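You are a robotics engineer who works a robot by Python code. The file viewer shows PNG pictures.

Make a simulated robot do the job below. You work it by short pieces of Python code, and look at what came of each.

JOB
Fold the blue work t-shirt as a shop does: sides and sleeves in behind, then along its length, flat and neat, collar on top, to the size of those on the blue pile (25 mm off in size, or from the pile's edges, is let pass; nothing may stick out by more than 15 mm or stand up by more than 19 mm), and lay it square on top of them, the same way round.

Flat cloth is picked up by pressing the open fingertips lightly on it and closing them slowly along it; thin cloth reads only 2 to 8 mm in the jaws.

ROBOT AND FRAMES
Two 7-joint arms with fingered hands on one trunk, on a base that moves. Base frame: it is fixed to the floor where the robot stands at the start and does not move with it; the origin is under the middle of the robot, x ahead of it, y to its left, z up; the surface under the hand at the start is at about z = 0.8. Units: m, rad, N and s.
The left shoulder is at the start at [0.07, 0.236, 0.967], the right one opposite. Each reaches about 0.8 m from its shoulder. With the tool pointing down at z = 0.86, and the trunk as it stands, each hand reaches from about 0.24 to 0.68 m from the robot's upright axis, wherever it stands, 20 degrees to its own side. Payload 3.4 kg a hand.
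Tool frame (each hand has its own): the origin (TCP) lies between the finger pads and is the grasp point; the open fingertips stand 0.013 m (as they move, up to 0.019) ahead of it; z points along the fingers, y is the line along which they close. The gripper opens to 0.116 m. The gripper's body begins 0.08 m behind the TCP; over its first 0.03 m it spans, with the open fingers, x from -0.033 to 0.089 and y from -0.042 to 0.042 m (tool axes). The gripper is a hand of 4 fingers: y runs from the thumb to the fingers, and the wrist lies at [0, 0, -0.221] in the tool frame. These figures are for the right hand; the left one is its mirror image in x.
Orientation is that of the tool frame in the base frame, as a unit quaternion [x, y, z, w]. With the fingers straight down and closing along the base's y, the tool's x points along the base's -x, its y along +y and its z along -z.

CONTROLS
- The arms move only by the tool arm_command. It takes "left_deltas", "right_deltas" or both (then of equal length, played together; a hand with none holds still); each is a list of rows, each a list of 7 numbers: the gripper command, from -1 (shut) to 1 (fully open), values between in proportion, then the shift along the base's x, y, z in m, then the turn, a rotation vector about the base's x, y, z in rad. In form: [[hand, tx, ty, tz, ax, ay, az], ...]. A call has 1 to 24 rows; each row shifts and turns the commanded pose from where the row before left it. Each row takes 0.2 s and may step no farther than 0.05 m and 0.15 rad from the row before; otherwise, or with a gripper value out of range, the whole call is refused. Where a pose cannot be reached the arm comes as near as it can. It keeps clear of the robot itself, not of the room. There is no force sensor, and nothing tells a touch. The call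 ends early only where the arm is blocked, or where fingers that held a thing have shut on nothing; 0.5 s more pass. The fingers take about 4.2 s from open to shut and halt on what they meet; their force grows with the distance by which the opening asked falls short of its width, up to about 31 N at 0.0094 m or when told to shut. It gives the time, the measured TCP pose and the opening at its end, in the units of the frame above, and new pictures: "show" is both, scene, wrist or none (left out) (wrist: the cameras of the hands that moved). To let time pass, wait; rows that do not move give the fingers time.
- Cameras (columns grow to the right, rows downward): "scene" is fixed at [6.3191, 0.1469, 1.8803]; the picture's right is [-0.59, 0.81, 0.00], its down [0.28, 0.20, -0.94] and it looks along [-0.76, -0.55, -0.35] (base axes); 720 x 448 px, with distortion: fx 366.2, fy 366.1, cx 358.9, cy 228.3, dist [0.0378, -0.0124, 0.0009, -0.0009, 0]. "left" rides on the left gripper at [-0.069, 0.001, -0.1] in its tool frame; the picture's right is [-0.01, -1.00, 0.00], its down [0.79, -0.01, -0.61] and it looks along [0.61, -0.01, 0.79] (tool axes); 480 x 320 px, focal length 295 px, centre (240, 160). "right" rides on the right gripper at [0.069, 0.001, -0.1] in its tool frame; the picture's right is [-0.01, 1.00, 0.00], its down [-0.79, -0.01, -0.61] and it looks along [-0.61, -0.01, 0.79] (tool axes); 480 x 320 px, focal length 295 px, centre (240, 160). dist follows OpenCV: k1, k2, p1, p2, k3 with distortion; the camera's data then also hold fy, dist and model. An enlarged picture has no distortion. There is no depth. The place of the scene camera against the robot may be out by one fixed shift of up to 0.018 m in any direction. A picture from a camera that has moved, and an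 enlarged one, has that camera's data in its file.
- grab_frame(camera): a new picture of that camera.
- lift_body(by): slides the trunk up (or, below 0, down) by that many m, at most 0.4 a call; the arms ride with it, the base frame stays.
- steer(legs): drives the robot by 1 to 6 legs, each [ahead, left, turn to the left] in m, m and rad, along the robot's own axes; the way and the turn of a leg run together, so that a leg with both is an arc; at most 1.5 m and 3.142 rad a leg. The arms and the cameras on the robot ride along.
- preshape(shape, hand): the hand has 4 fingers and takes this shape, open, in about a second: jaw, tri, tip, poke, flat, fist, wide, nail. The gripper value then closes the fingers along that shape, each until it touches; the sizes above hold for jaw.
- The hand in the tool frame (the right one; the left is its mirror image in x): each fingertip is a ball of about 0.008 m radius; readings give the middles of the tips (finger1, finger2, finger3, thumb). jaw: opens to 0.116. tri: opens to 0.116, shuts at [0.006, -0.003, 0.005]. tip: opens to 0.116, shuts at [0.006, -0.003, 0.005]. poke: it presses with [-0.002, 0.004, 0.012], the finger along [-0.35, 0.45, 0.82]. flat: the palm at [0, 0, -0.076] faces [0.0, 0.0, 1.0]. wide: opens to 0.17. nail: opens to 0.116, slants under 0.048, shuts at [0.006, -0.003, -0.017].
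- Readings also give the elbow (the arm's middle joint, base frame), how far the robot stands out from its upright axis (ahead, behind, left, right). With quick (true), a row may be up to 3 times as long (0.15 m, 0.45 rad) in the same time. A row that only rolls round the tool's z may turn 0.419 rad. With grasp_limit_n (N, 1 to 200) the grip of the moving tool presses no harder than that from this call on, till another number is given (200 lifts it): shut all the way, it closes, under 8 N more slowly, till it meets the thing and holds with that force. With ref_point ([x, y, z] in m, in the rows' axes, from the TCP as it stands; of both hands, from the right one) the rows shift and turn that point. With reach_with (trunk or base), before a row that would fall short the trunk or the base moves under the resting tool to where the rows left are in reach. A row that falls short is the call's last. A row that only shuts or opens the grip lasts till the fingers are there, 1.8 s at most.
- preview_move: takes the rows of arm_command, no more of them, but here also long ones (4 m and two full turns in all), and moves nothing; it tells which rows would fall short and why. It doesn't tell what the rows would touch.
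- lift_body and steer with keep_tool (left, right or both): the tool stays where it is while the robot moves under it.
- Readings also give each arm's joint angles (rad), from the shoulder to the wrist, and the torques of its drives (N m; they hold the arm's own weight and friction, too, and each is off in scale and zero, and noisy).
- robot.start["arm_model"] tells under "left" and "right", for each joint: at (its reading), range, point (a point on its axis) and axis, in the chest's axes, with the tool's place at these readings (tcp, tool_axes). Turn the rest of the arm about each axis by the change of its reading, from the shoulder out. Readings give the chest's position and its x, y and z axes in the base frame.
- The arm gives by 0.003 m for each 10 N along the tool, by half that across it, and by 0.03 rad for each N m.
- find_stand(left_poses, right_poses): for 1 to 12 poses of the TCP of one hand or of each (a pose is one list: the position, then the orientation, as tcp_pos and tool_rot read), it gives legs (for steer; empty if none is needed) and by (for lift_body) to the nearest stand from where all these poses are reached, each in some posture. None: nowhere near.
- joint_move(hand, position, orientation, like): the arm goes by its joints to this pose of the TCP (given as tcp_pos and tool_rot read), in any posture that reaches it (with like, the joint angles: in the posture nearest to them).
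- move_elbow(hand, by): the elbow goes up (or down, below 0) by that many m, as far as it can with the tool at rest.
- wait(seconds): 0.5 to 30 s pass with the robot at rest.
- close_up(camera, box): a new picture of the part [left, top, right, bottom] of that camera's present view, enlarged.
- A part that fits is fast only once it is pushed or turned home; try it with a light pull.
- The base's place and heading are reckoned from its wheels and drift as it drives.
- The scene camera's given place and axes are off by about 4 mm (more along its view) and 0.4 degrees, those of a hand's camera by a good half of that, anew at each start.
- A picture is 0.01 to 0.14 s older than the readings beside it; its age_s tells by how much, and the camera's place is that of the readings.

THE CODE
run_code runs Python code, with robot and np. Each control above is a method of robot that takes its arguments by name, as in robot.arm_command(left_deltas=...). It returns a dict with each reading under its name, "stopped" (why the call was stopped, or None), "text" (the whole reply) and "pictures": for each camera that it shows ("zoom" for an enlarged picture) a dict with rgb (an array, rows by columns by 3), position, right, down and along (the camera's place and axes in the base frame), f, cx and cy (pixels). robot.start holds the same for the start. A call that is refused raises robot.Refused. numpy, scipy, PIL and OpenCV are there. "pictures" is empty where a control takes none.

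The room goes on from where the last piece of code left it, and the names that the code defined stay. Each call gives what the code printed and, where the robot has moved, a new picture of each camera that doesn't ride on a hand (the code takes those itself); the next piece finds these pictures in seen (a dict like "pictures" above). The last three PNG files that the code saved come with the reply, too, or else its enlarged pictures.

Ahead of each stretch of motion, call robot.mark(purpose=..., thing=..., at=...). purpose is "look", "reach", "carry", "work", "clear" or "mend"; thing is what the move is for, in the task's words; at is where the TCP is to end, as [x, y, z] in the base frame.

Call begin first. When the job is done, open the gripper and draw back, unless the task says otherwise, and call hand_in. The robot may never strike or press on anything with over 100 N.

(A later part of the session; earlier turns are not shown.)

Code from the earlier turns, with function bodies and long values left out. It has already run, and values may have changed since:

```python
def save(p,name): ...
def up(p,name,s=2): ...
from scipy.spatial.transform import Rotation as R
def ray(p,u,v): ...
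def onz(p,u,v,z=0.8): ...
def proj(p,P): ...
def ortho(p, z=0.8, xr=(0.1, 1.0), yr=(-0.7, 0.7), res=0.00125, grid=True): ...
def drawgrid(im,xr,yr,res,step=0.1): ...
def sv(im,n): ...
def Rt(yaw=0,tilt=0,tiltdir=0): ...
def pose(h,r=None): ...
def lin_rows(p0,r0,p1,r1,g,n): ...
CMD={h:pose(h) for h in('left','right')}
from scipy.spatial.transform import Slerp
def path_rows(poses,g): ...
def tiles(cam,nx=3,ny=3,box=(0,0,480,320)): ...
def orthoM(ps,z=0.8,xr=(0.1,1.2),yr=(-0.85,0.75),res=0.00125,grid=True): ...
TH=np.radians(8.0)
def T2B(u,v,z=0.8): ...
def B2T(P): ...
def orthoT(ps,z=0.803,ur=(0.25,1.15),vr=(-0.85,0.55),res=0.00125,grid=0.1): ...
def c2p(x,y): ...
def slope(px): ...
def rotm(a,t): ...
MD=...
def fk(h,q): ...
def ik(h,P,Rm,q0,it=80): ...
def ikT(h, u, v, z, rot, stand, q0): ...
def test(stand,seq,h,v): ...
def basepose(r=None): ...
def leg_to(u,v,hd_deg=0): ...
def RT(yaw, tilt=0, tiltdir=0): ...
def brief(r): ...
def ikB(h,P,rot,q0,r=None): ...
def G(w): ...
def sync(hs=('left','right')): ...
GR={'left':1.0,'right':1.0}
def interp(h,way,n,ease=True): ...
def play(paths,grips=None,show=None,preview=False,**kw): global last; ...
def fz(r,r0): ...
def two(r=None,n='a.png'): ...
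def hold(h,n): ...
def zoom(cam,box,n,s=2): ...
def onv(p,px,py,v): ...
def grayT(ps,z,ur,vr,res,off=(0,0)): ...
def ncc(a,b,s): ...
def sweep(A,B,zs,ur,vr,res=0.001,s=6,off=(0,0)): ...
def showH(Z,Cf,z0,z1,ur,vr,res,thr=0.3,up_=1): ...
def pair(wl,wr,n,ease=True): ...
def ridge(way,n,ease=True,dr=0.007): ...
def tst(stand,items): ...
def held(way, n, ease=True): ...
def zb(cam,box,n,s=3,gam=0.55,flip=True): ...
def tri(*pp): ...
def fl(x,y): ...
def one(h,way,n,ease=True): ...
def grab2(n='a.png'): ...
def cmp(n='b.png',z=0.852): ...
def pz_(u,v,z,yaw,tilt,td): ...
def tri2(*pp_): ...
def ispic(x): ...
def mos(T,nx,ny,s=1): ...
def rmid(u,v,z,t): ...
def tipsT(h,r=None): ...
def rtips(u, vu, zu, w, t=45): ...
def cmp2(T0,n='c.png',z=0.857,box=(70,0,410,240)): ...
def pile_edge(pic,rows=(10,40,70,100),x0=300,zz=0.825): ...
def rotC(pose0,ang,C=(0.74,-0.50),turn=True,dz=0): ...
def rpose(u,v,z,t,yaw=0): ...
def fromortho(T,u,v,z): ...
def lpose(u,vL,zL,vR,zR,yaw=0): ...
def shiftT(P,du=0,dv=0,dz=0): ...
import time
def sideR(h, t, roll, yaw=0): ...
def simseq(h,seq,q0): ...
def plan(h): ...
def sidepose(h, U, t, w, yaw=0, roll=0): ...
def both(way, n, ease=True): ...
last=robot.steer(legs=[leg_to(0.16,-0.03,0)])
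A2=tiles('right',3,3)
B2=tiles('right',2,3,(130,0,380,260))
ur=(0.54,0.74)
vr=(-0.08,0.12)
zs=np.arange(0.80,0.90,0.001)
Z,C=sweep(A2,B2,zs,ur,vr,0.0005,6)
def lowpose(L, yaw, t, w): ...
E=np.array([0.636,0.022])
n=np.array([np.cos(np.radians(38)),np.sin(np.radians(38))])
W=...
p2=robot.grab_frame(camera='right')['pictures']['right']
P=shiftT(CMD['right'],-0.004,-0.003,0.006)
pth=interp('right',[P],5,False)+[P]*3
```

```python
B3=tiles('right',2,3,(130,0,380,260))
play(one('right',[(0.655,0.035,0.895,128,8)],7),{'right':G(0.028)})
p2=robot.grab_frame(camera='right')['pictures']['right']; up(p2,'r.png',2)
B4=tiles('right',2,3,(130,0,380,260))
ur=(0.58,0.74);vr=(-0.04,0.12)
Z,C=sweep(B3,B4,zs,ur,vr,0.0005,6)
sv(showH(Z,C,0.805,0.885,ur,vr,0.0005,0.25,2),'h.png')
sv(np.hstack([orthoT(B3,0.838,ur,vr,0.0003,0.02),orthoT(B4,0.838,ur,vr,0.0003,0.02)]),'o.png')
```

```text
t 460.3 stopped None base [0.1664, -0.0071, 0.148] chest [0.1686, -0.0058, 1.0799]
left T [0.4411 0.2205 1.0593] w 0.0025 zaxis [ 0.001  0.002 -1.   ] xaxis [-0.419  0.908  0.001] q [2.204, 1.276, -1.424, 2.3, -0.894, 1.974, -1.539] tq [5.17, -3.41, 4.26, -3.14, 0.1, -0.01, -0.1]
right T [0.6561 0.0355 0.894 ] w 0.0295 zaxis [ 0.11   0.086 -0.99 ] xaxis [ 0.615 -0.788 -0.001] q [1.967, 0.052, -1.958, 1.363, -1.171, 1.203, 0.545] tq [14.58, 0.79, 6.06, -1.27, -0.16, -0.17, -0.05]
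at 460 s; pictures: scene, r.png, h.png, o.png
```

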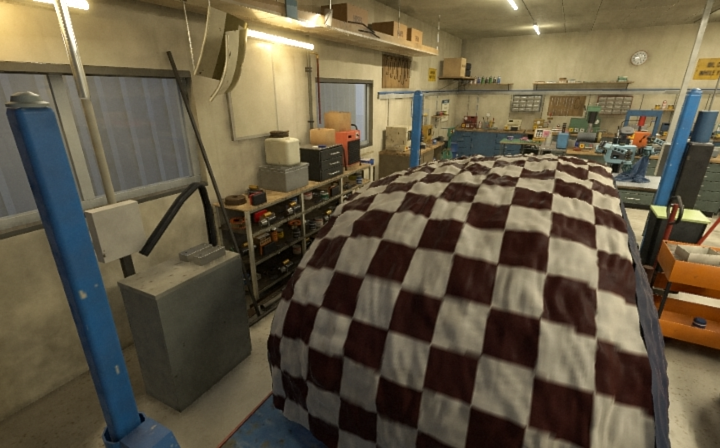

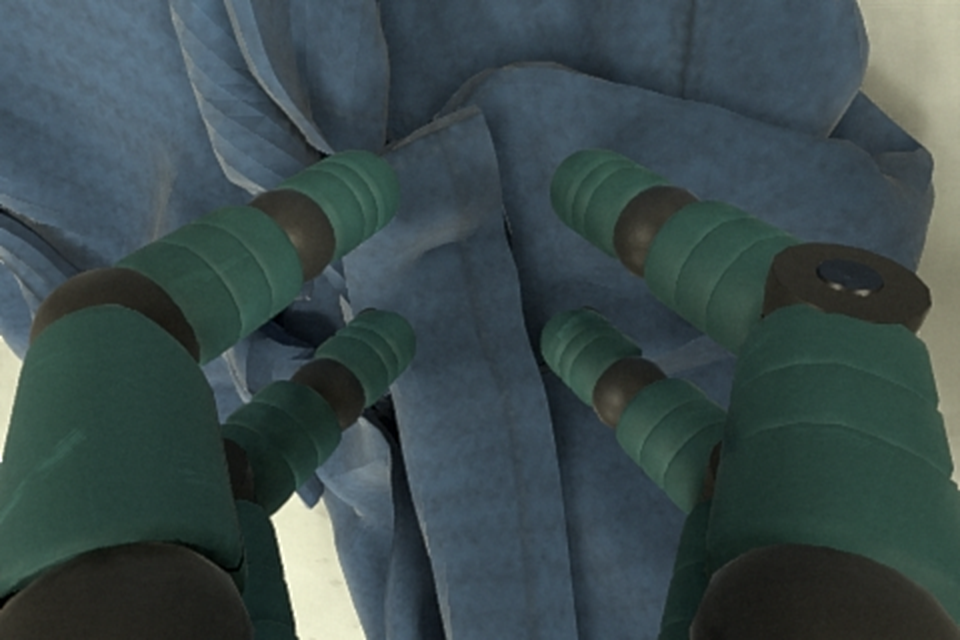

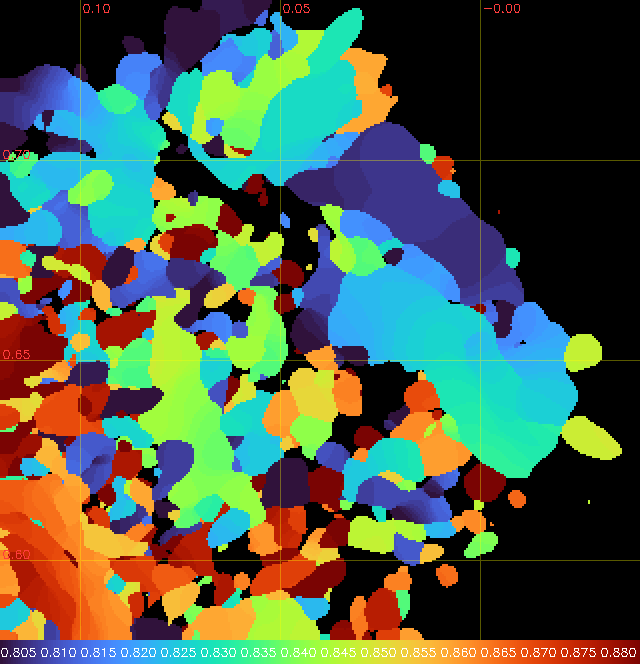

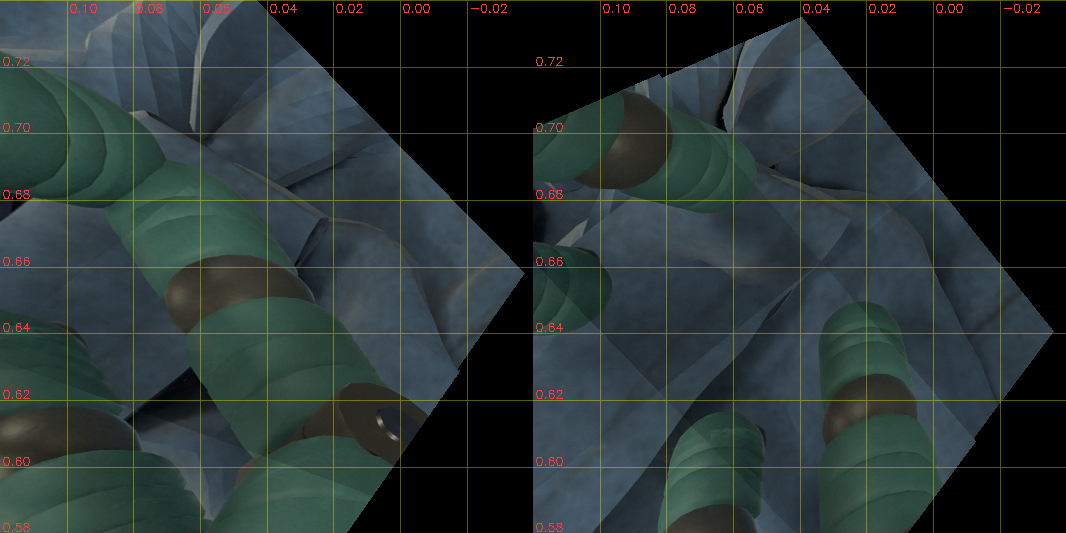

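```python
r0=last
play(one('right',[(0.660,0.068,0.86,136,0),(0.660,0.068,0.833,136,0)],6))
print(fz(last,r0)); print(tipsT('right'))
p2=robot.grab_frame(camera='right')['pictures']['right']; up(p2,'r.png',2)
```

```text
t 462.2 stopped None base [0.1664, -0.0071, 0.148] chest [0.1686, -0.0054, 1.0799]
left T [0.441  0.2207 1.0591] w 0.0025 zaxis [ 0.001  0.002 -1.   ] xaxis [-0.419  0.908  0.001] q [2.204, 1.276, -1.424, 2.3, -0.894, 1.974, -1.539] tq [5.3, -3.93, 4.58, -3.15, 0.13, 0.03, -0.08]
right T [0.6616 0.069  0.8324] w 0.0295 zaxis [ 0.001  0.002 -1.   ] xaxis [ 0.718 -0.696 -0.001] q [1.761, -0.201, -1.983, 0.96, -1.152, 1.319, 0.279] tq [15.14, 1.06, 4.89, -0.74, -0.14, -0.03, -0.06]
{'left': -0.9, 'right': 0.3}
[[0.6602 0.0399 0.8273]
 [0.6333 0.0664 0.8287]
 [0.6627 0.0982 0.8271]
 [0.6914 0.0717 0.8282]]
at 462 s; pictures: scene, r.png
```

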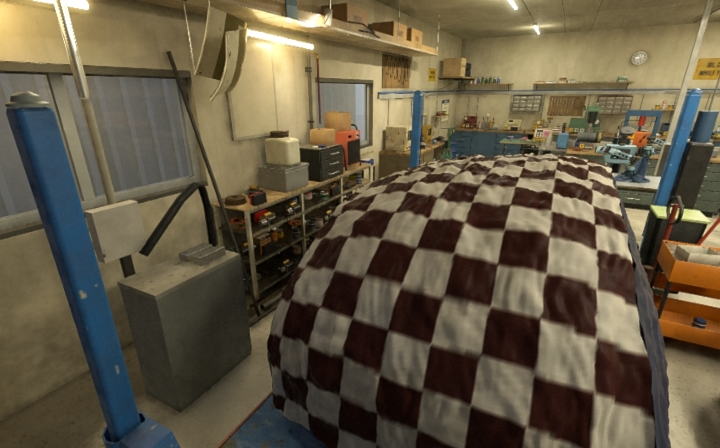

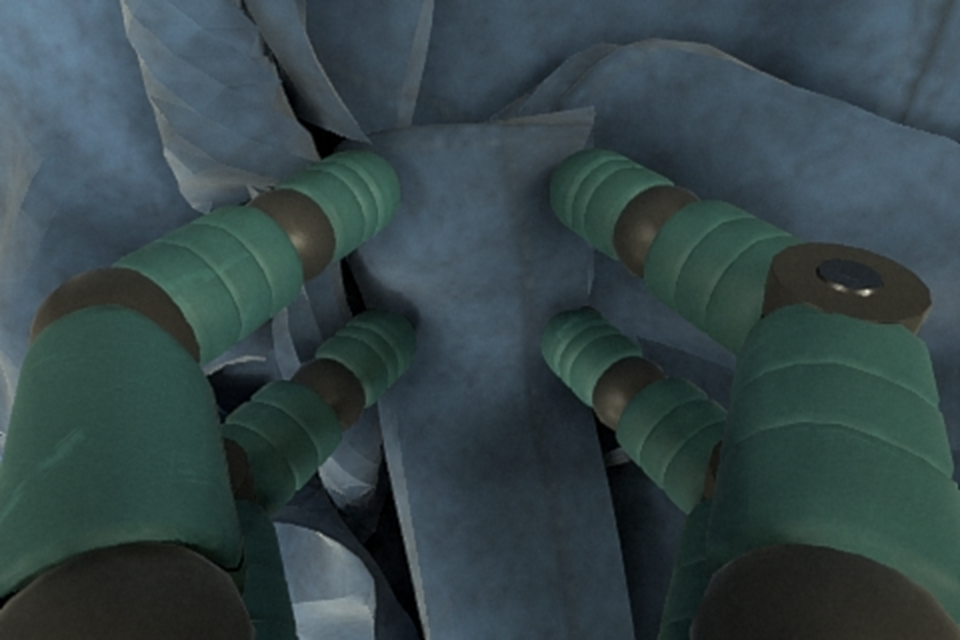

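```python
P=shiftT(CMD['right'],0,0,-0.004)
pth=interp('right',[P],2,False)+[P]*7
play({'right':pth},{'right':[G(0.028)]*3+[-1]*6})
print(fz(last,r0),last['right_fingertips'])
p2=robot.grab_frame(camera='right')['pictures']['right']; up(p2,'r.png',2)
```

```text
t 466.0 stopped None base [0.1664, -0.0071, 0.148] chest [0.1686, -0.0054, 1.0799]
left T [0.4411 0.2207 1.0591] w 0.0025 zaxis [ 0.001  0.002 -1.   ] xaxis [-0.419  0.908  0.001] q [2.204, 1.276, -1.424, 2.3, -0.894, 1.974, -1.539] tq [5.01, -3.51, 4.56, -3.25, 0.1, 0.01, -0.08]
right T [0.6616 0.0686 0.8285] w 0.0 zaxis [ 0.001  0.002 -1.   ] xaxis [ 0.718 -0.696 -0.001] q [1.754, -0.201, -1.988, 0.96, -1.155, 1.312, 0.279] tq [14.64, 0.65, 4.86, -0.92, -0.05, 0.13, -0.09]
{'left': -0.4, 'right': 1.2} [[0.019, 0.0068, 0.0058], [-0.0187, 0.0102, 0.0048], [-0.0191, -0.0064, 0.0057], [0.0197, -0.0084, 0.0062]]
at 466 s; pictures: scene, r.png
```

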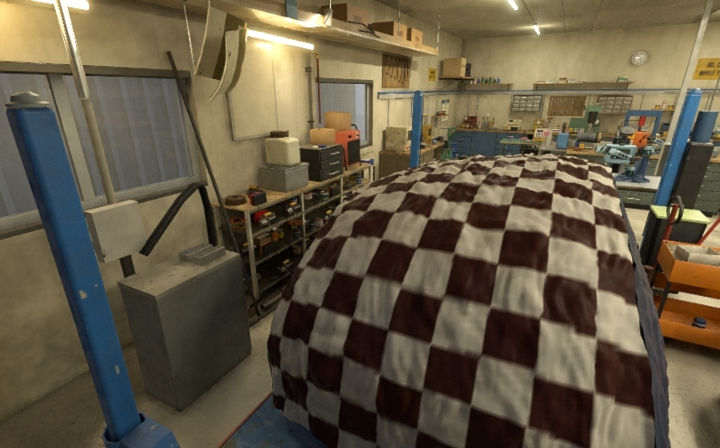

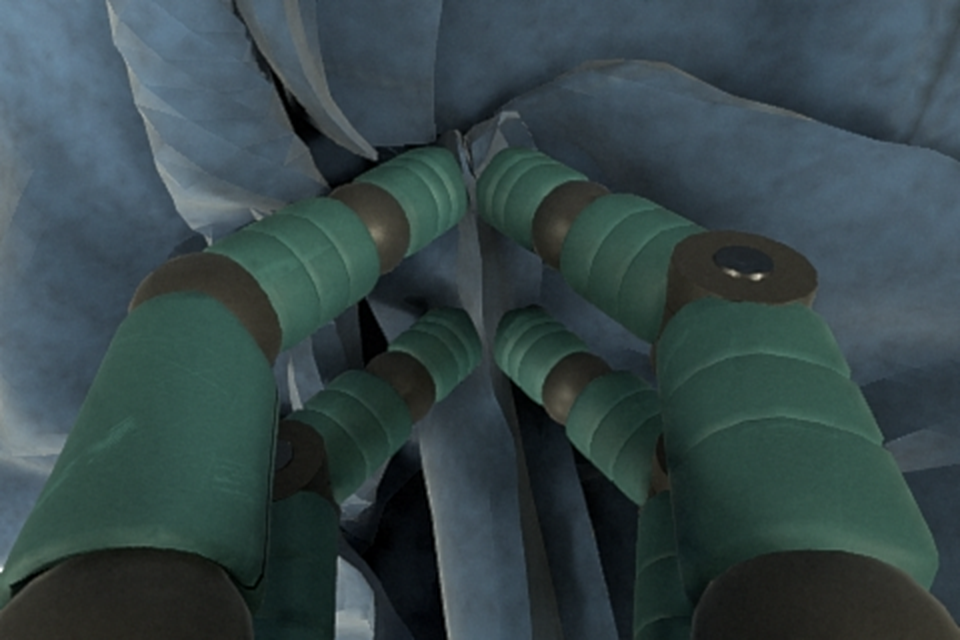

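```python
play({'right':interp('right',[shiftT(CMD['right'],-0.005,-0.012,0.04)],3)})
print(last['right_fingertips'])
p2=robot.grab_frame(camera='right')['pictures']['right']; up(p2,'r.png',2); zs_=zoom('scene',[595,140,675,195],'s.png',2)
```

```text
t 467.2 stopped None base [0.1664, -0.0071, 0.148] chest [0.1686, -0.0055, 1.0799]
left T [0.4411 0.2207 1.0592] w 0.0025 zaxis [ 0.001  0.002 -1.   ] xaxis [-0.419  0.908  0.001] q [2.204, 1.276, -1.424, 2.3, -0.894, 1.974, -1.539] tq [5.2, -3.55, 4.02, -3.38, 0.17, 0.01, -0.07]
right T [0.6568 0.0565 0.8684] w 0.0 zaxis [ 0.003  0.001 -1.   ] xaxis [ 0.718 -0.696  0.001] q [1.843, -0.127, -1.944, 1.066, -1.133, 1.358, 0.307] tq [15.37, 1.58, 5.79, -1.16, 0.12, 0.17, -0.13]
[[0.019, 0.0068, 0.0058], [-0.0187, 0.0102, 0.0048], [-0.0191, -0.0064, 0.0057], [0.0197, -0.0084, 0.0062]]
at 467 s; pictures: scene, r.png, s.png
```

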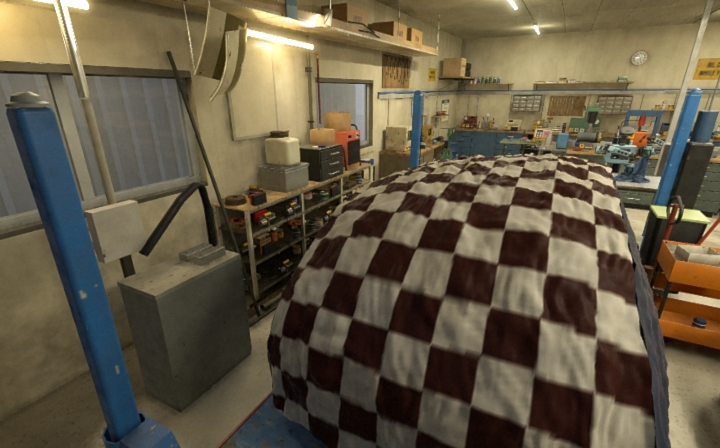

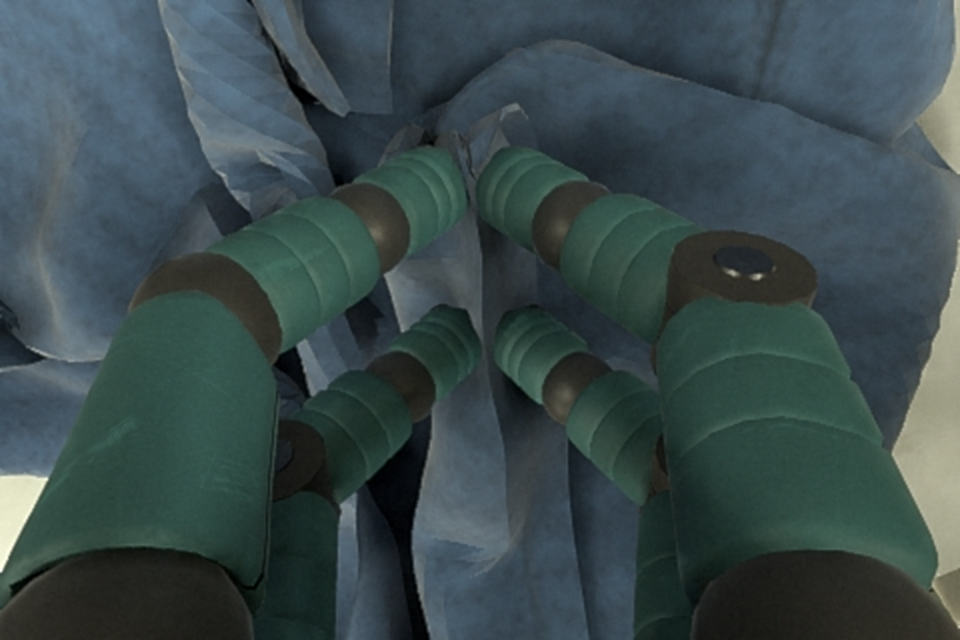

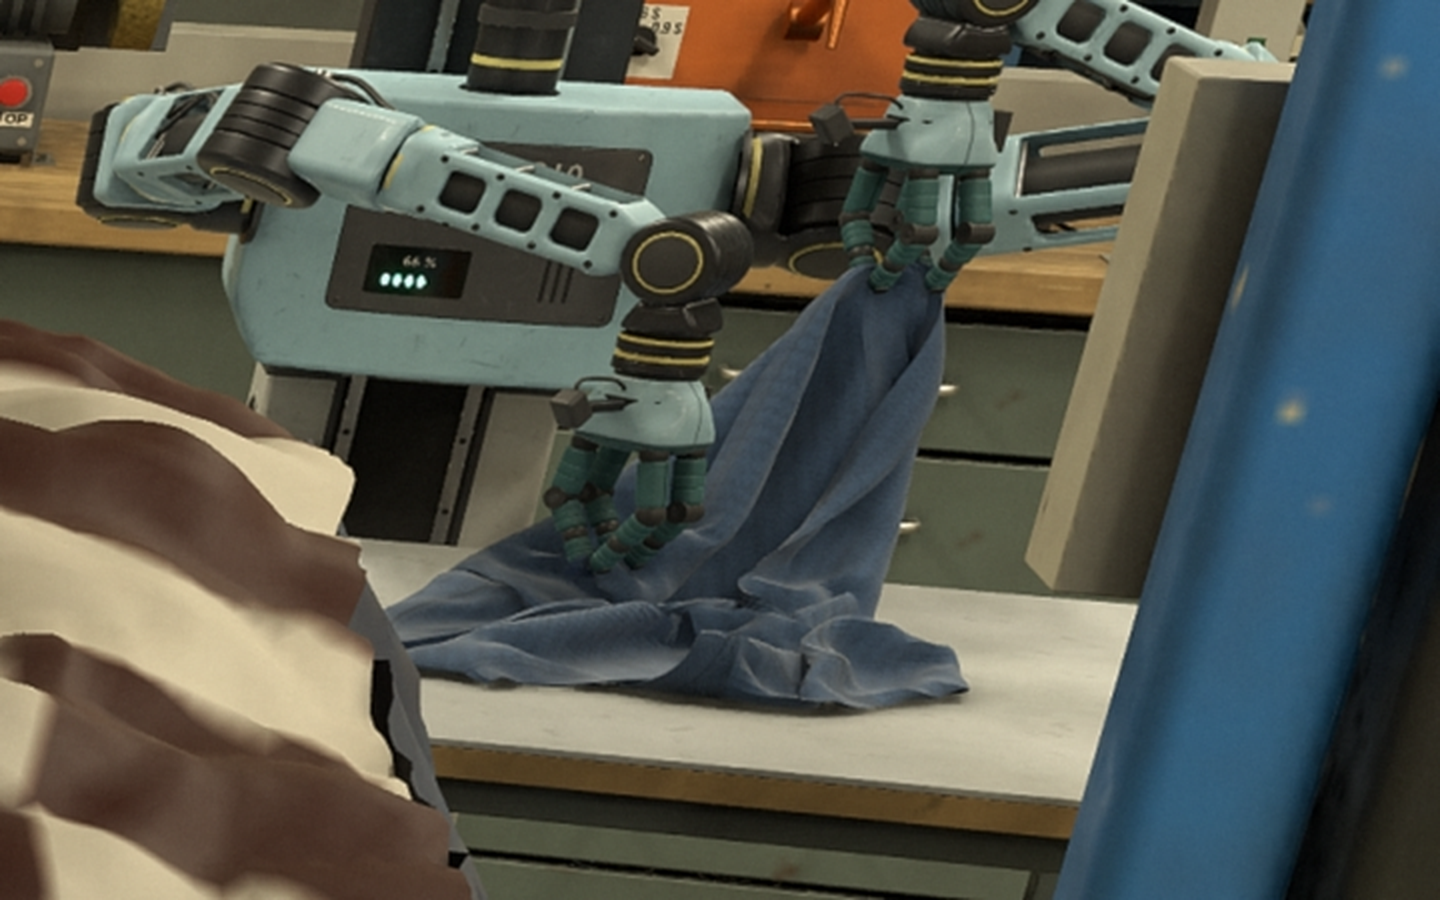

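```python
def PL(u,v,z,rot): return [*map(float,T2B(u,v,z)),*map(float,rot.as_quat())]
def stand_of(res):
    if res is None or res.get('legs') is None: return None
    x,y,th=basepose()
    for a,l,t in res['legs']:
        if abs(t)>1e-6: V=np.array([[np.sin(t),-(1-np.cos(t))],[1-np.cos(t),np.sin(t)]])/t; d=V@[a,l]
        else: d=np.array([a,l])
        x+=np.cos(th)*d[0]-np.sin(th)*d[1]; y+=np.sin(th)*d[0]+np.cos(th)*d[1]; th+=t
    return B2T([x,y,0])[:2].round(3).tolist(),round(np.degrees(th-TH),1),round(last['chest position'][2]+(res.get('by') or 0),3)
for sg,name in((-1,'right flap'),(1,'left flap')):
    sl=[PL(0.828,0.05+sg*0.33,0.815,RT(0)),PL(0.828,0.05-sg*0.06,0.825,RT(0))]
    hm=[PL(0.378,0.05+sg*0.23,0.815,RT(0)),PL(0.378,0.05+sg*0.04,0.825,RT(0))]
    for a,(L,Rr) in(('L sleeve',(sl,hm)),('R sleeve',(hm,sl))):
        for ph,ix in(('pick',[0]),('place',[1]),('both',[0,1])):
            try:
                r=robot.find_stand(left_poses=[L[i] for i in ix],right_poses=[Rr[i] for i in ix]); print(name,a,ph,stand_of(r),r['text'][:0])
            except Exception as e: print(name,a,ph,'ERR',e)
print(r['text'])
```

```text
right flap L sleeve pick ([0.164, -0.105], np.float64(-59.5), 1.18) 
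right flap L sleeve place ([0.314, -0.029], np.float64(-14.5), 1.28) 
right flap L sleeve both None 
right flap R sleeve pick ([0.314, -0.104], np.float64(15.5), 1.28) 
right flap R sleeve place ([0.164, -0.105], np.float64(60.5), 1.08) 
right flap R sleeve both None 
left flap L sleeve pick ([0.532, 0.798], np.float64(-89.5), 1.08) 
left flap L sleeve place ([0.238, 0.12], np.float64(-59.5), 1.28) 
left flap L sleeve both None 
left flap R sleeve pick ([0.162, 0.195], np.float64(60.5), 1.08) 
left flap R sleeve place ([0.239, -0.03], np.float64(30.5), 1.08) 
left flap R sleeve both None 
legs: None
by: None
at 467 s; pictures: scene
```

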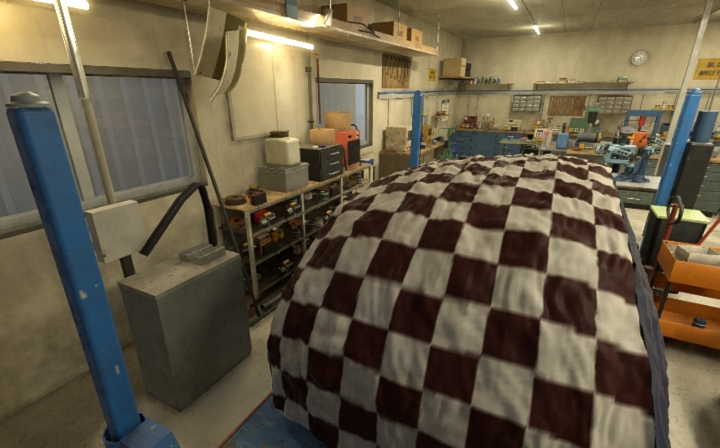

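```python
p1=robot.grab_frame(camera='left')['pictures']['left']
for x,y in[(420,218),(479,170),(450,195)]: print(B2T(onz(p1,x,y,0.0)).round(2))
up(p1,'l.png',2)
```

```text
[-1.03  0.9   0.  ]
[-1.03  0.5   0.  ]
[-1.04  0.69  0.  ]
at 467 s; pictures: l.png
```

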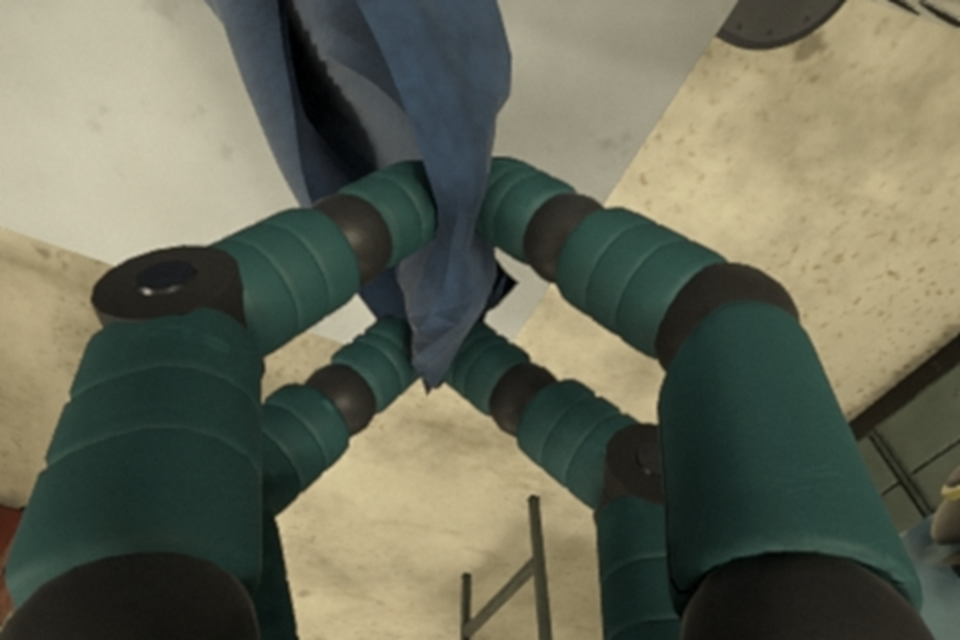

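```python
def sync2(out,n,ease=True):
    d=np.max([[max(np.linalg.norm(b[0]-a[0]),(b[1]*a[1].inv()).magnitude()/3,1e-6) for a,b in zip([CMD[h]]+out[h][:-1],out[h])] for h in out],0)
    c=np.r_[0,np.cumsum(d)]; s=np.linspace(0,1,n+1)
    if ease: s=0.5*s+0.5*(3*s**2-2*s**3)
    t=np.clip(s*c[-1],0,c[-1]); res={}
    for h in out:
        pts=[CMD[h]]+out[h]; sl=Slerp(c,R.concatenate([p[1] for p in pts])); PP=np.array([p[0] for p in pts])
        res[h]=[(np.array([np.interp(x,c,PP[:,k]) for k in range(3)]),sl(x)) for x in t]
    return res
def go(paths,grips=None,**kw):
    rows={h+'_deltas':path_rows(p,(grips or {}).get(h,GR[h])) for h,p in paths.items()}
    mx=max(max(np.linalg.norm(r[1:4])/0.05,np.linalg.norm(r[4:])/0.15) for v in rows.values() for r in v)
    if mx>1 and not kw.get('quick'): print('TOO FAST',round(mx,2)); return False
    if play(paths,grips,preview=True): play(paths,grips,**kw); return True
    return False
robot.mark(purpose='mend',thing='blue work t-shirt: spread it flat by its hem corners',at=T2B(0.25,-0.165,0.83).tolist())
VC=0.04
pth=sync2({'left':[(T2B(0.50,0.23,1.10),RT(-75,10,0)),(T2B(0.56,VC+0.2,1.16),RT(-90,25,0))],
           'right':[(T2B(0.61,-0.03,1.03),RT(112,10,0)),(T2B(0.56,VC-0.2,1.16),RT(90,25,0))]},12)
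go(pth)
pp=grab2('a.png'); zs_=zoom('scene',[585,130,675,195],'s.png',2)
```

```text
every row is in reach
t 470.2 stopped None base [0.1664, -0.0071, 0.148] chest [0.1684, -0.0066, 1.0793]
left T [0.5607 0.2396 1.1591] w 0.0029 zaxis [ 0.423 -0.003 -0.906] xaxis [ 0.004  1.    -0.001] q [2.26, 1.129, -1.356, 1.972, -1.279, 1.925, -2.244] tq [6.4, -3.03, 5.06, -2.89, -0.48, 0.0, -0.04]
right T [ 0.5618 -0.1594  1.1597] w 0.0 zaxis [ 0.417  0.003 -0.909] xaxis [ 0.003 -1.    -0.002] q [2.656, 0.733, -1.799, 1.918, -1.049, 1.623, 1.152] tq [7.38, -2.4, 4.61, -3.82, -0.82, 0.55, -0.05]
at 471 s; pictures: scene, a.png, s.png
```

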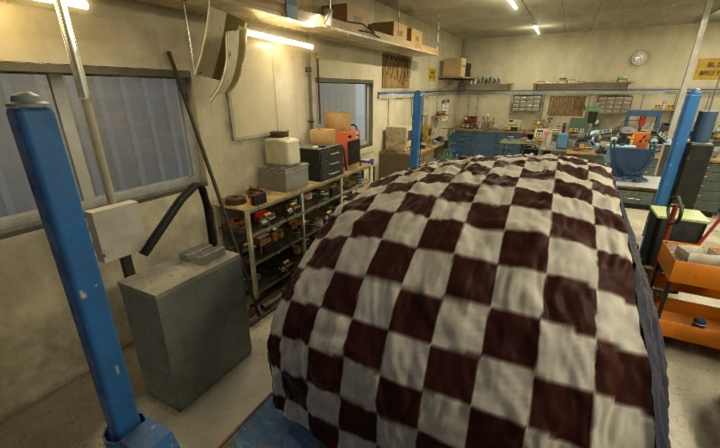

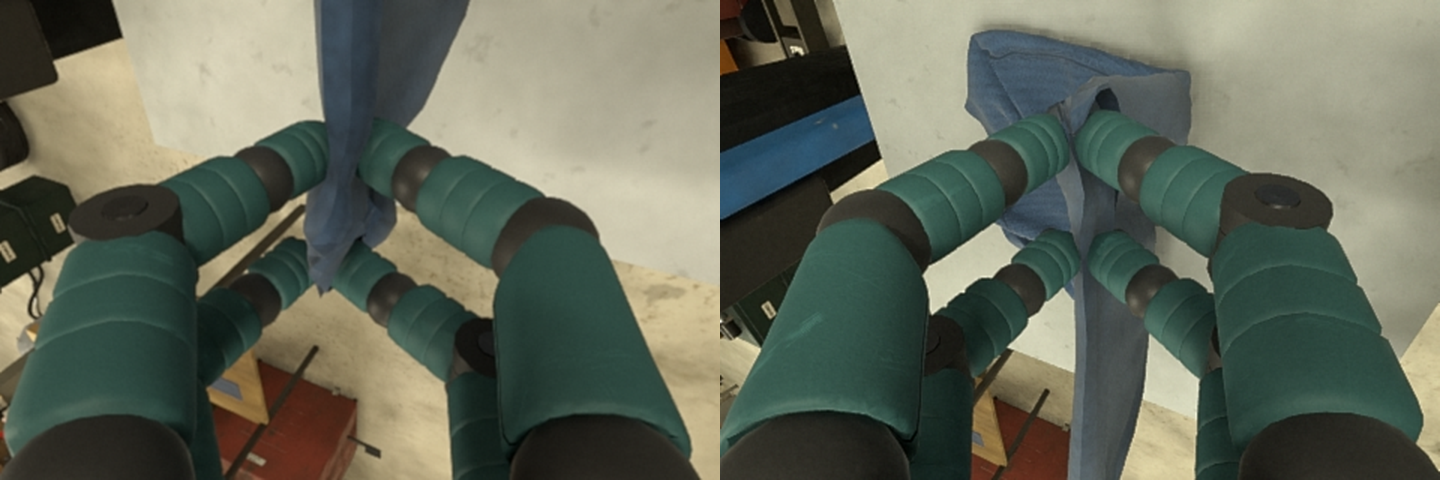

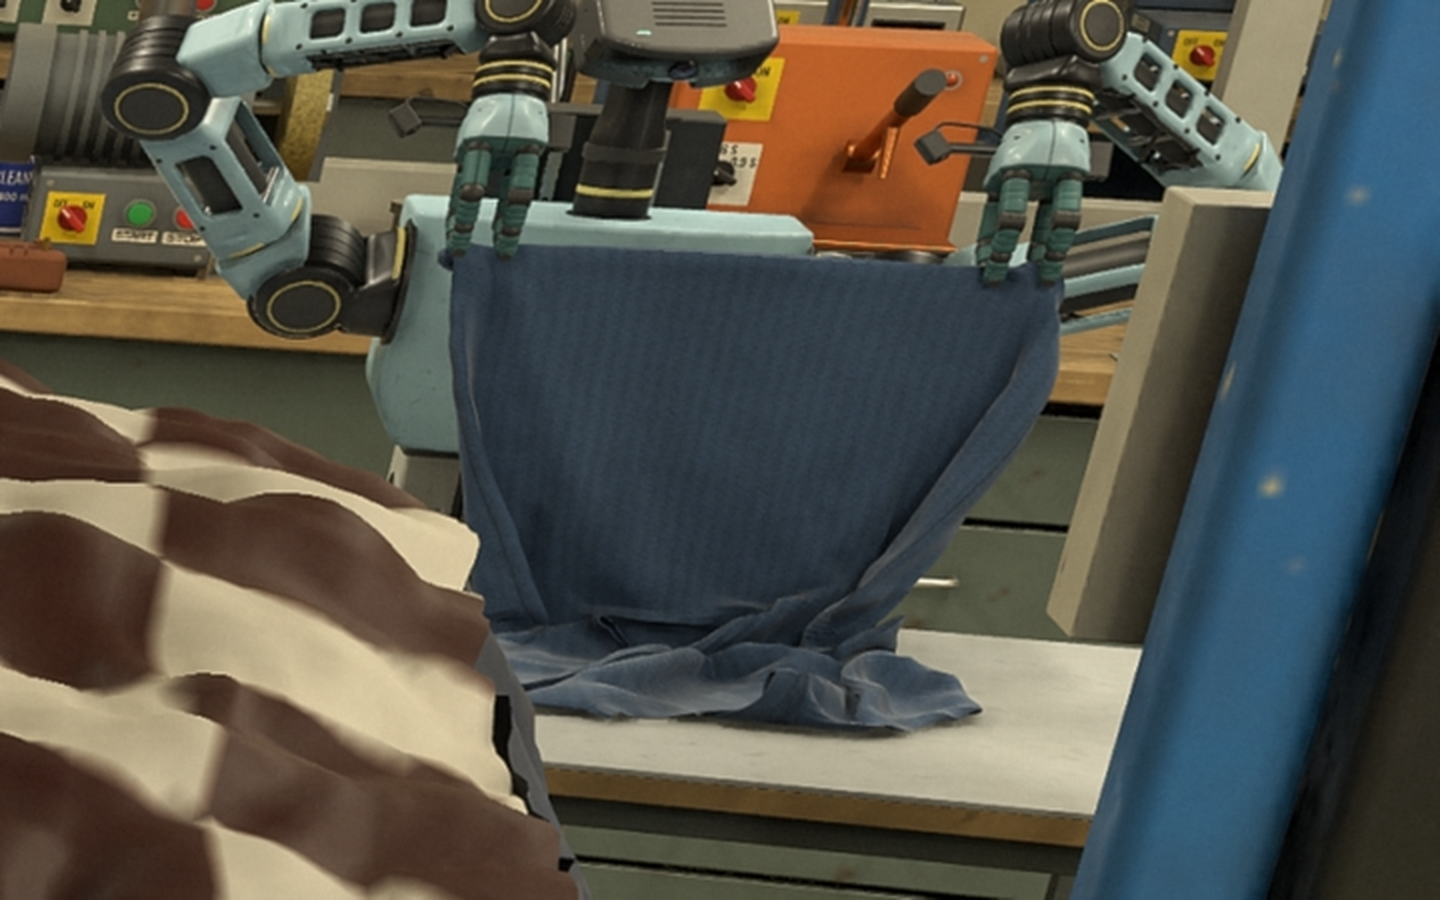

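```python
def hemp(way,n,ease=True):
    return sync2({'left':[(T2B(u,v+hs,z),RT(-90,t,0)) for u,v,z,hs,t in way],'right':[(T2B(u,v-hs,z),RT(90,t,0)) for u,v,z,hs,t in way]},n,ease)
go(hemp([(0.555,VC,1.04,0.199,25)],4))
last=robot.steer(legs=[leg_to(-0.09,-0.03,0)]); sync(); brief(last)
pp=grab2('a.png'); zs_=zoom('scene',[585,135,675,195],'s.png',2)
```

```text
every row is in reach
t 473.0 stopped None base [0.1664, -0.0071, 0.148] chest [0.1681, -0.0067, 1.0789]
left T [0.5559 0.2389 1.0393] w 0.0029 zaxis [ 0.423 -0.002 -0.906] xaxis [ 0.002  1.    -0.002] q [2.049, 1.367, -1.429, 2.328, -1.436, 1.691, -2.182] tq [5.34, -2.05, 5.15, -2.9, -0.44, 0.01, -0.03]
right T [ 0.5568 -0.158   1.0398] w 0.0 zaxis [ 0.417 -0.    -0.909] xaxis [-0.001 -1.    -0.   ] q [2.546, 0.822, -1.923, 2.264, -1.253, 1.395, 1.36] tq [7.47, -1.85, 4.72, -2.66, -0.59, 0.39, -0.12]
t 475.6 stopped None base [-0.091, -0.0452, 0.139] chest [-0.0901, -0.0437, 1.0788]
left T [0.2973 0.2341 1.0392] w 0.0029 zaxis [ 0.421 -0.007 -0.907] xaxis [ 0.013  1.    -0.002] q [2.049, 1.367, -1.428, 2.328, -1.435, 1.691, -2.182] tq [6.19, -2.49, 5.56, -2.61, -0.37, 0.13, 0.01]
right T [ 0.2947 -0.1631  1.0393] w 0.0 zaxis [ 0.418 -0.003 -0.908] xaxis [-0.009 -1.    -0.   ] q [2.546, 0.824, -1.923, 2.265, -1.255, 1.395, 1.358] tq [8.49, -2.27, 5.04, -2.56, -0.51, 0.56, -0.05]
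at 476 s; pictures: scene, a.png, s.png
```

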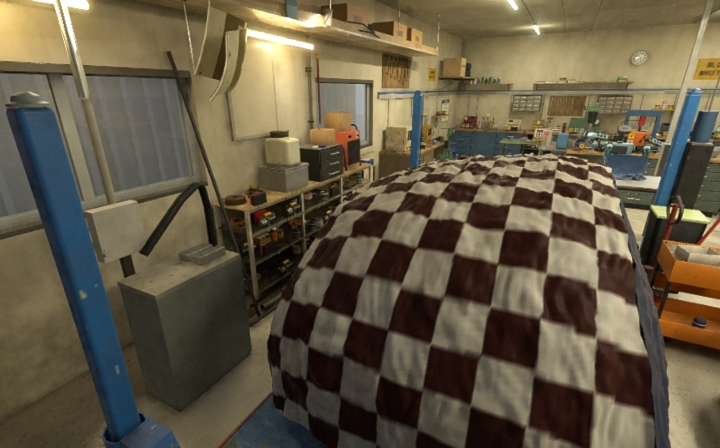

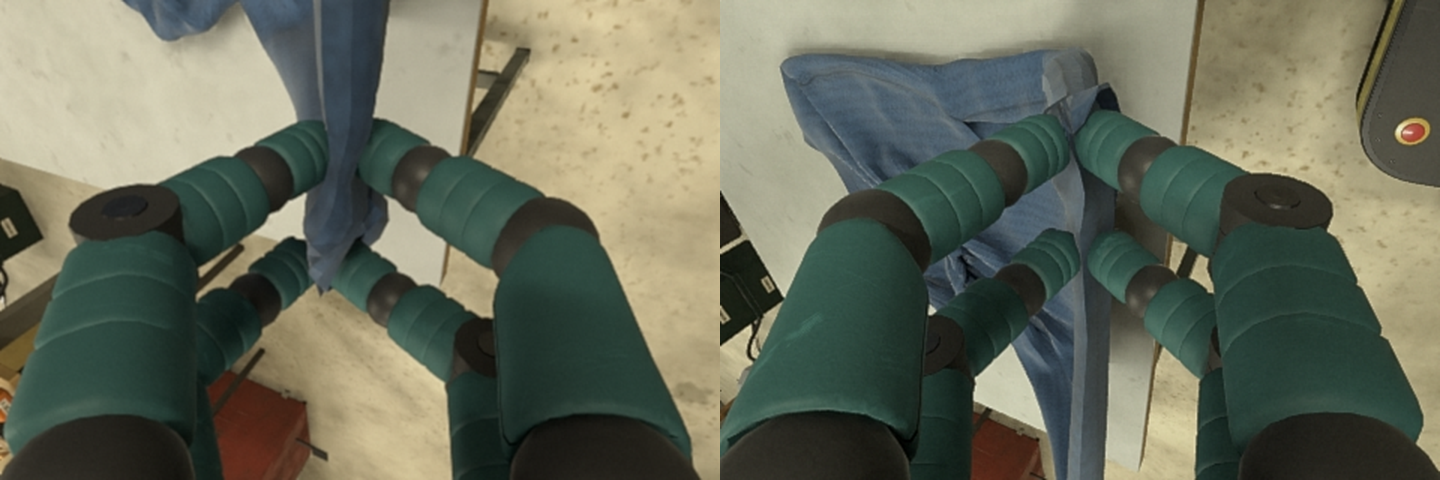

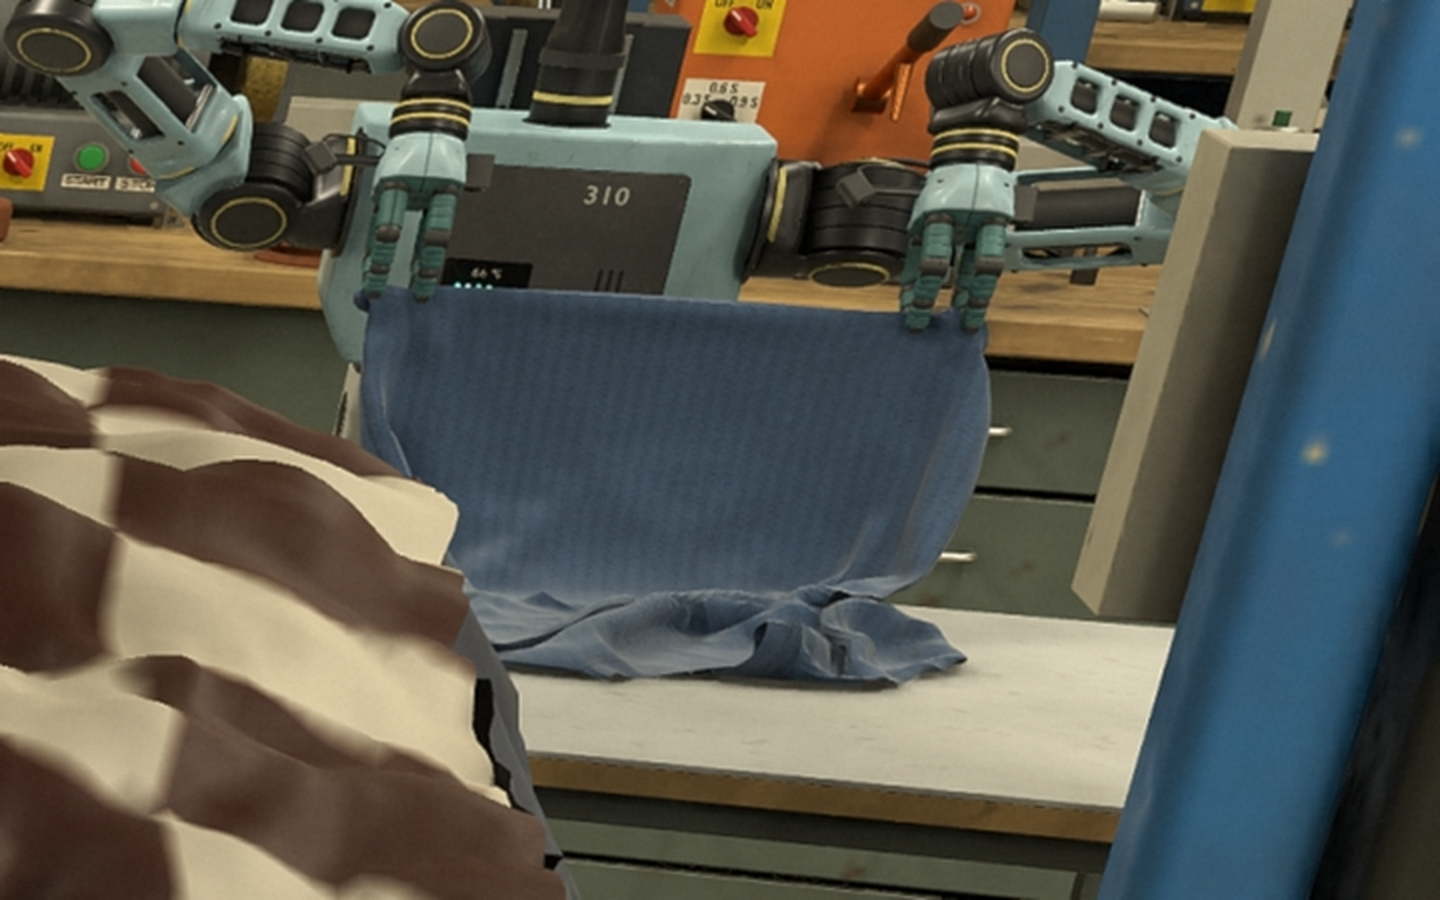

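```python
A2=tiles('right',3,3)
sv(orthoT(A2,0.805,(0.2,0.95),(-0.3,0.45),0.0008,0.05),'o.png')
```

```text
at 476 s; pictures: o.png
```

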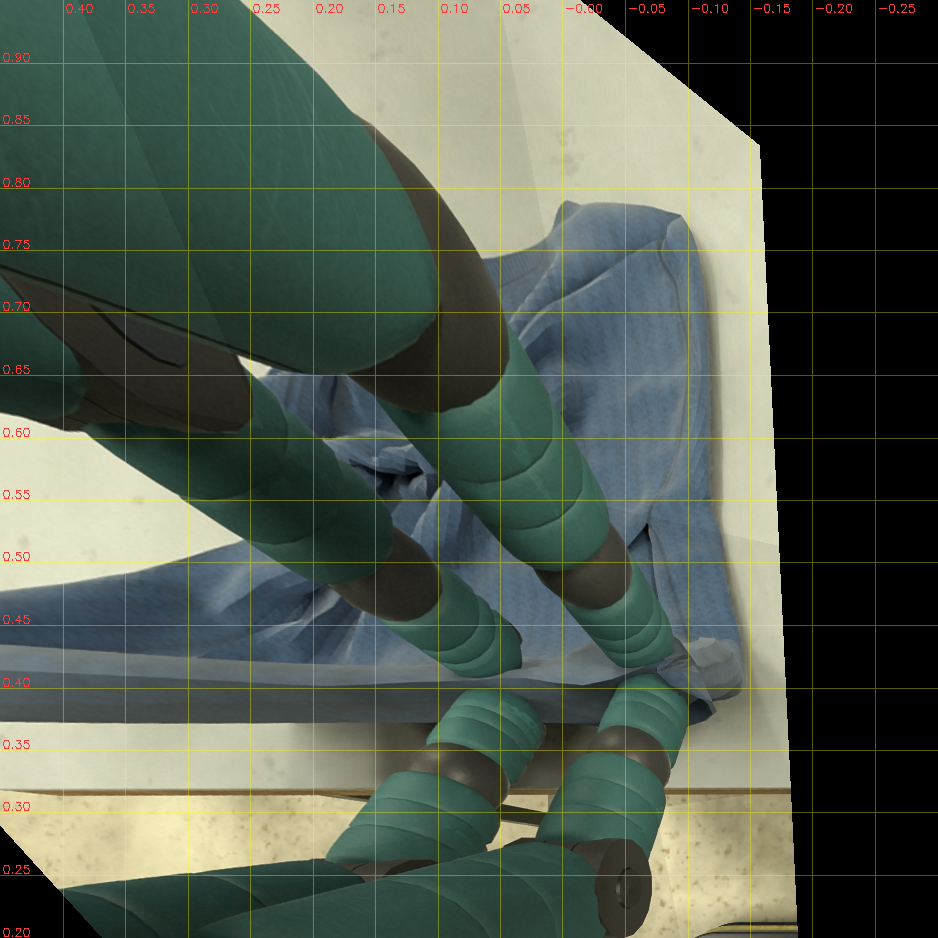

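```python
def room_ok(u,v,hd,m=0.025):
    c,s=np.cos(np.radians(hd)),np.sin(np.radians(hd))
    for lu,lv in((0.37,0.43),(0.37,-0.75)):
        a=(lu-u)*c+(lv-v)*s; l=-(lu-u)*s+(lv-v)*c
        if abs(a)<0.26+0.03+m and abs(l)<0.235+0.03+m: return False
    return u-0.066*c+0.10*abs(s)<0.32-m
QN={'left':np.array([1.9,0.6,-1.9,1.7,-1.1,1.4,0.0]),'right':np.array([1.9,0.6,-1.9,1.7,-1.1,1.4,0.0])}
def reach(h,u,v,z,rot,st,q0=None):
    Rz=R.from_euler('z',-st[2],degrees=True); P=Rz.apply([u-st[0],v-st[1],z-st[3]]); Q=Rz*rot
    W=P-0.221*Q.apply([0,0,1]); sg=1 if h=='left' else -1
    d=np.linalg.norm(W-np.array([0.067,sg*0.236,0]))
    if d>0.555 or d<0.25: return None
    for X in(W,(W+P)/2):
        if X[0]<0.22 and abs(X[1])<0.26 and X[2]>-0.2: return None
    q,ep,er,el=ik(h,P,Q.as_matrix(),QN[h] if q0 is None else q0,40)
    if ep>0.002 or er>0.02: return None
    rg=MD[h]['rg']; mg=min((q-rg[:,0]).min(),(rg[:,1]-q).min())
    return q,mg,d
def search(poses,us,vs,hds,zs_,top=5):
    out=[]
    for u in us:
      for v in vs:
        for hd in hds:
          if not room_ok(u,v,hd): continue
          for cz in zs_:
            sc_=9;info=[]
            for h,pu,pv,pz,rot in poses:
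                r=reach(h,pu,pv,pz,rot,(u,v,hd,cz))
                if r is None: sc_=None;break
                sc_=min(sc_,r[1],(0.565-r[2])*5); info.append((round(r[2],2),round(r[0][6],1)))
            if sc_ is not None: out.append((round(sc_,2),round(u,2),round(v,2),hd,cz,info))
    out.sort(key=lambda x:-x[0]); 
    print(len(out),'stands'); [print('  ',o[:5],[tuple(map(float,i)) for i in o[5]]) for o in out[:top]]
    return out
t0=time.time()
print('lay start'); o=search([('right',0.86,0.39,1.50,Rt(180,45,60)),('left',0.46,0.39,1.50,Rt(0,45,90))],[0.1,0.2,0.28],[-0.05,0.05,0.12],[20,35,50],[1.3,1.43])
print('lay end'); o=search([('right',0.86,-0.29,0.82,Rt(180,20,90)),('left',0.46,-0.29,0.82,Rt(0,20,90))],[0.1,0.2,0.28],[-0.45,-0.35,-0.25,-0.1],[0,20,35,50],[1.1,1.25])
print('hem-up end / pouch'); o=search([('right',0.75,0.33,0.82,Rt(180)),('left',0.57,0.33,0.82,Rt(0))],[0.15,0.2,0.25,0.3,0.34],[0.0,0.05,0.1,0.14],[0,10,20,35,50],[1.05,1.15])
print(time.time()-t0)
```

```text
lay start
3 stands
   (np.float64(0.18), 0.2, 0.05, 50, 1.43) [(0.52, -0.3), (0.46, -1.2)]
   (np.float64(0.13), 0.2, 0.12, 50, 1.43) [(0.48, -0.3), (0.47, -1.1)]
   (np.float64(0.07), 0.2, 0.12, 35, 1.43) [(0.54, -0.4), (0.43, -0.9)]
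lay end
8 stands
   (np.float64(0.28), 0.28, -0.45, 35, 1.25) [(0.51, -0.5), (0.37, -0.0)]
   (np.float64(0.21), 0.28, -0.35, 20, 1.25) [(0.52, -0.7), (0.4, 0.3)]
   (np.float64(0.16), 0.2, -0.45, 35, 1.1) [(0.53, -0.7), (0.38, -0.2)]
   (np.float64(0.12), 0.2, -0.45, 50, 1.25) [(0.52, -0.7), (0.47, -0.5)]
   (np.float64(0.12), 0.28, -0.35, 35, 1.25) [(0.47, -0.6), (0.42, 0.0)]
hem-up end / pouch
20 stands
   (np.float64(0.47), 0.25, 0.05, 50, 1.05) [(0.47, 0.1), (0.46, -1.0)]
   (np.float64(0.41), 0.25, 0.05, 50, 1.15) [(0.48, 0.0), (0.48, -1.1)]
   (np.float64(0.38), 0.25, 0.1, 50, 1.05) [(0.43, 0.1), (0.46, -0.9)]
   (np.float64(0.36), 0.25, 0.1, 50, 1.15) [(0.44, 0.1), (0.47, -0.9)]
   (np.float64(0.27), 0.25, 0.0, 50, 1.05) [(0.51, -0.0), (0.48, -1.2)]
0.9737772941589355
at 476 s; pictures: none, as the robot has not moved
```

```python
ok=go(hemp([(0.40,VC-0.01,1.16,0.199,42),(0.47,VC-0.03,1.30,0.199,62)],9))
if ok:
    last=robot.lift_body(by=0.34); sync(); brief(last)
zs_=zoom('scene',[575,100,690,190],'s.png',2)
```

```text
every row is in reach
t 478.3 stopped None base [-0.0911, -0.0452, 0.139] chest [-0.0898, -0.0439, 1.0793]
left T [0.4696 0.2084 1.3003] w 0.0029 zaxis [ 0.884 -0.002 -0.468] xaxis [0.003 1.    0.   ] q [2.217, 0.848, -1.328, 1.611, -1.861, 1.489, -2.403] tq [8.86, -1.02, 4.94, -2.83, -0.92, -0.45, 0.04]
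right T [ 0.4698 -0.1889  1.3002] w 0.0 zaxis [ 0.881  0.002 -0.473] xaxis [ 0.004 -1.     0.003] q [2.618, 0.634, -1.862, 1.569, -1.597, 1.258, 0.941] tq [9.66, -1.0, 4.81, -3.85, -1.37, -0.27, -0.13]
t 483.0 stopped None base [-0.0911, -0.0452, 0.139] chest [-0.089, -0.0436, 1.4197]
left T [0.4699 0.2088 1.6393] w 0.0029 zaxis [ 0.883 -0.002 -0.47 ] xaxis [0.002 1.    0.   ] q [2.231, 0.852, -1.347, 1.616, -1.85, 1.482, -2.398] tq [9.6, -1.9, 5.06, -3.18, -0.82, -0.37, -0.06]
right T [ 0.4704 -0.1885  1.639 ] w 0.0 zaxis [ 0.881  0.002 -0.473] xaxis [ 0.004 -1.     0.003] q [2.621, 0.635, -1.869, 1.578, -1.599, 1.253, 0.948] tq [9.7, -1.38, 4.97, -3.5, -1.23, -0.11, -0.14]
at 483 s; pictures: scene, s.png
```

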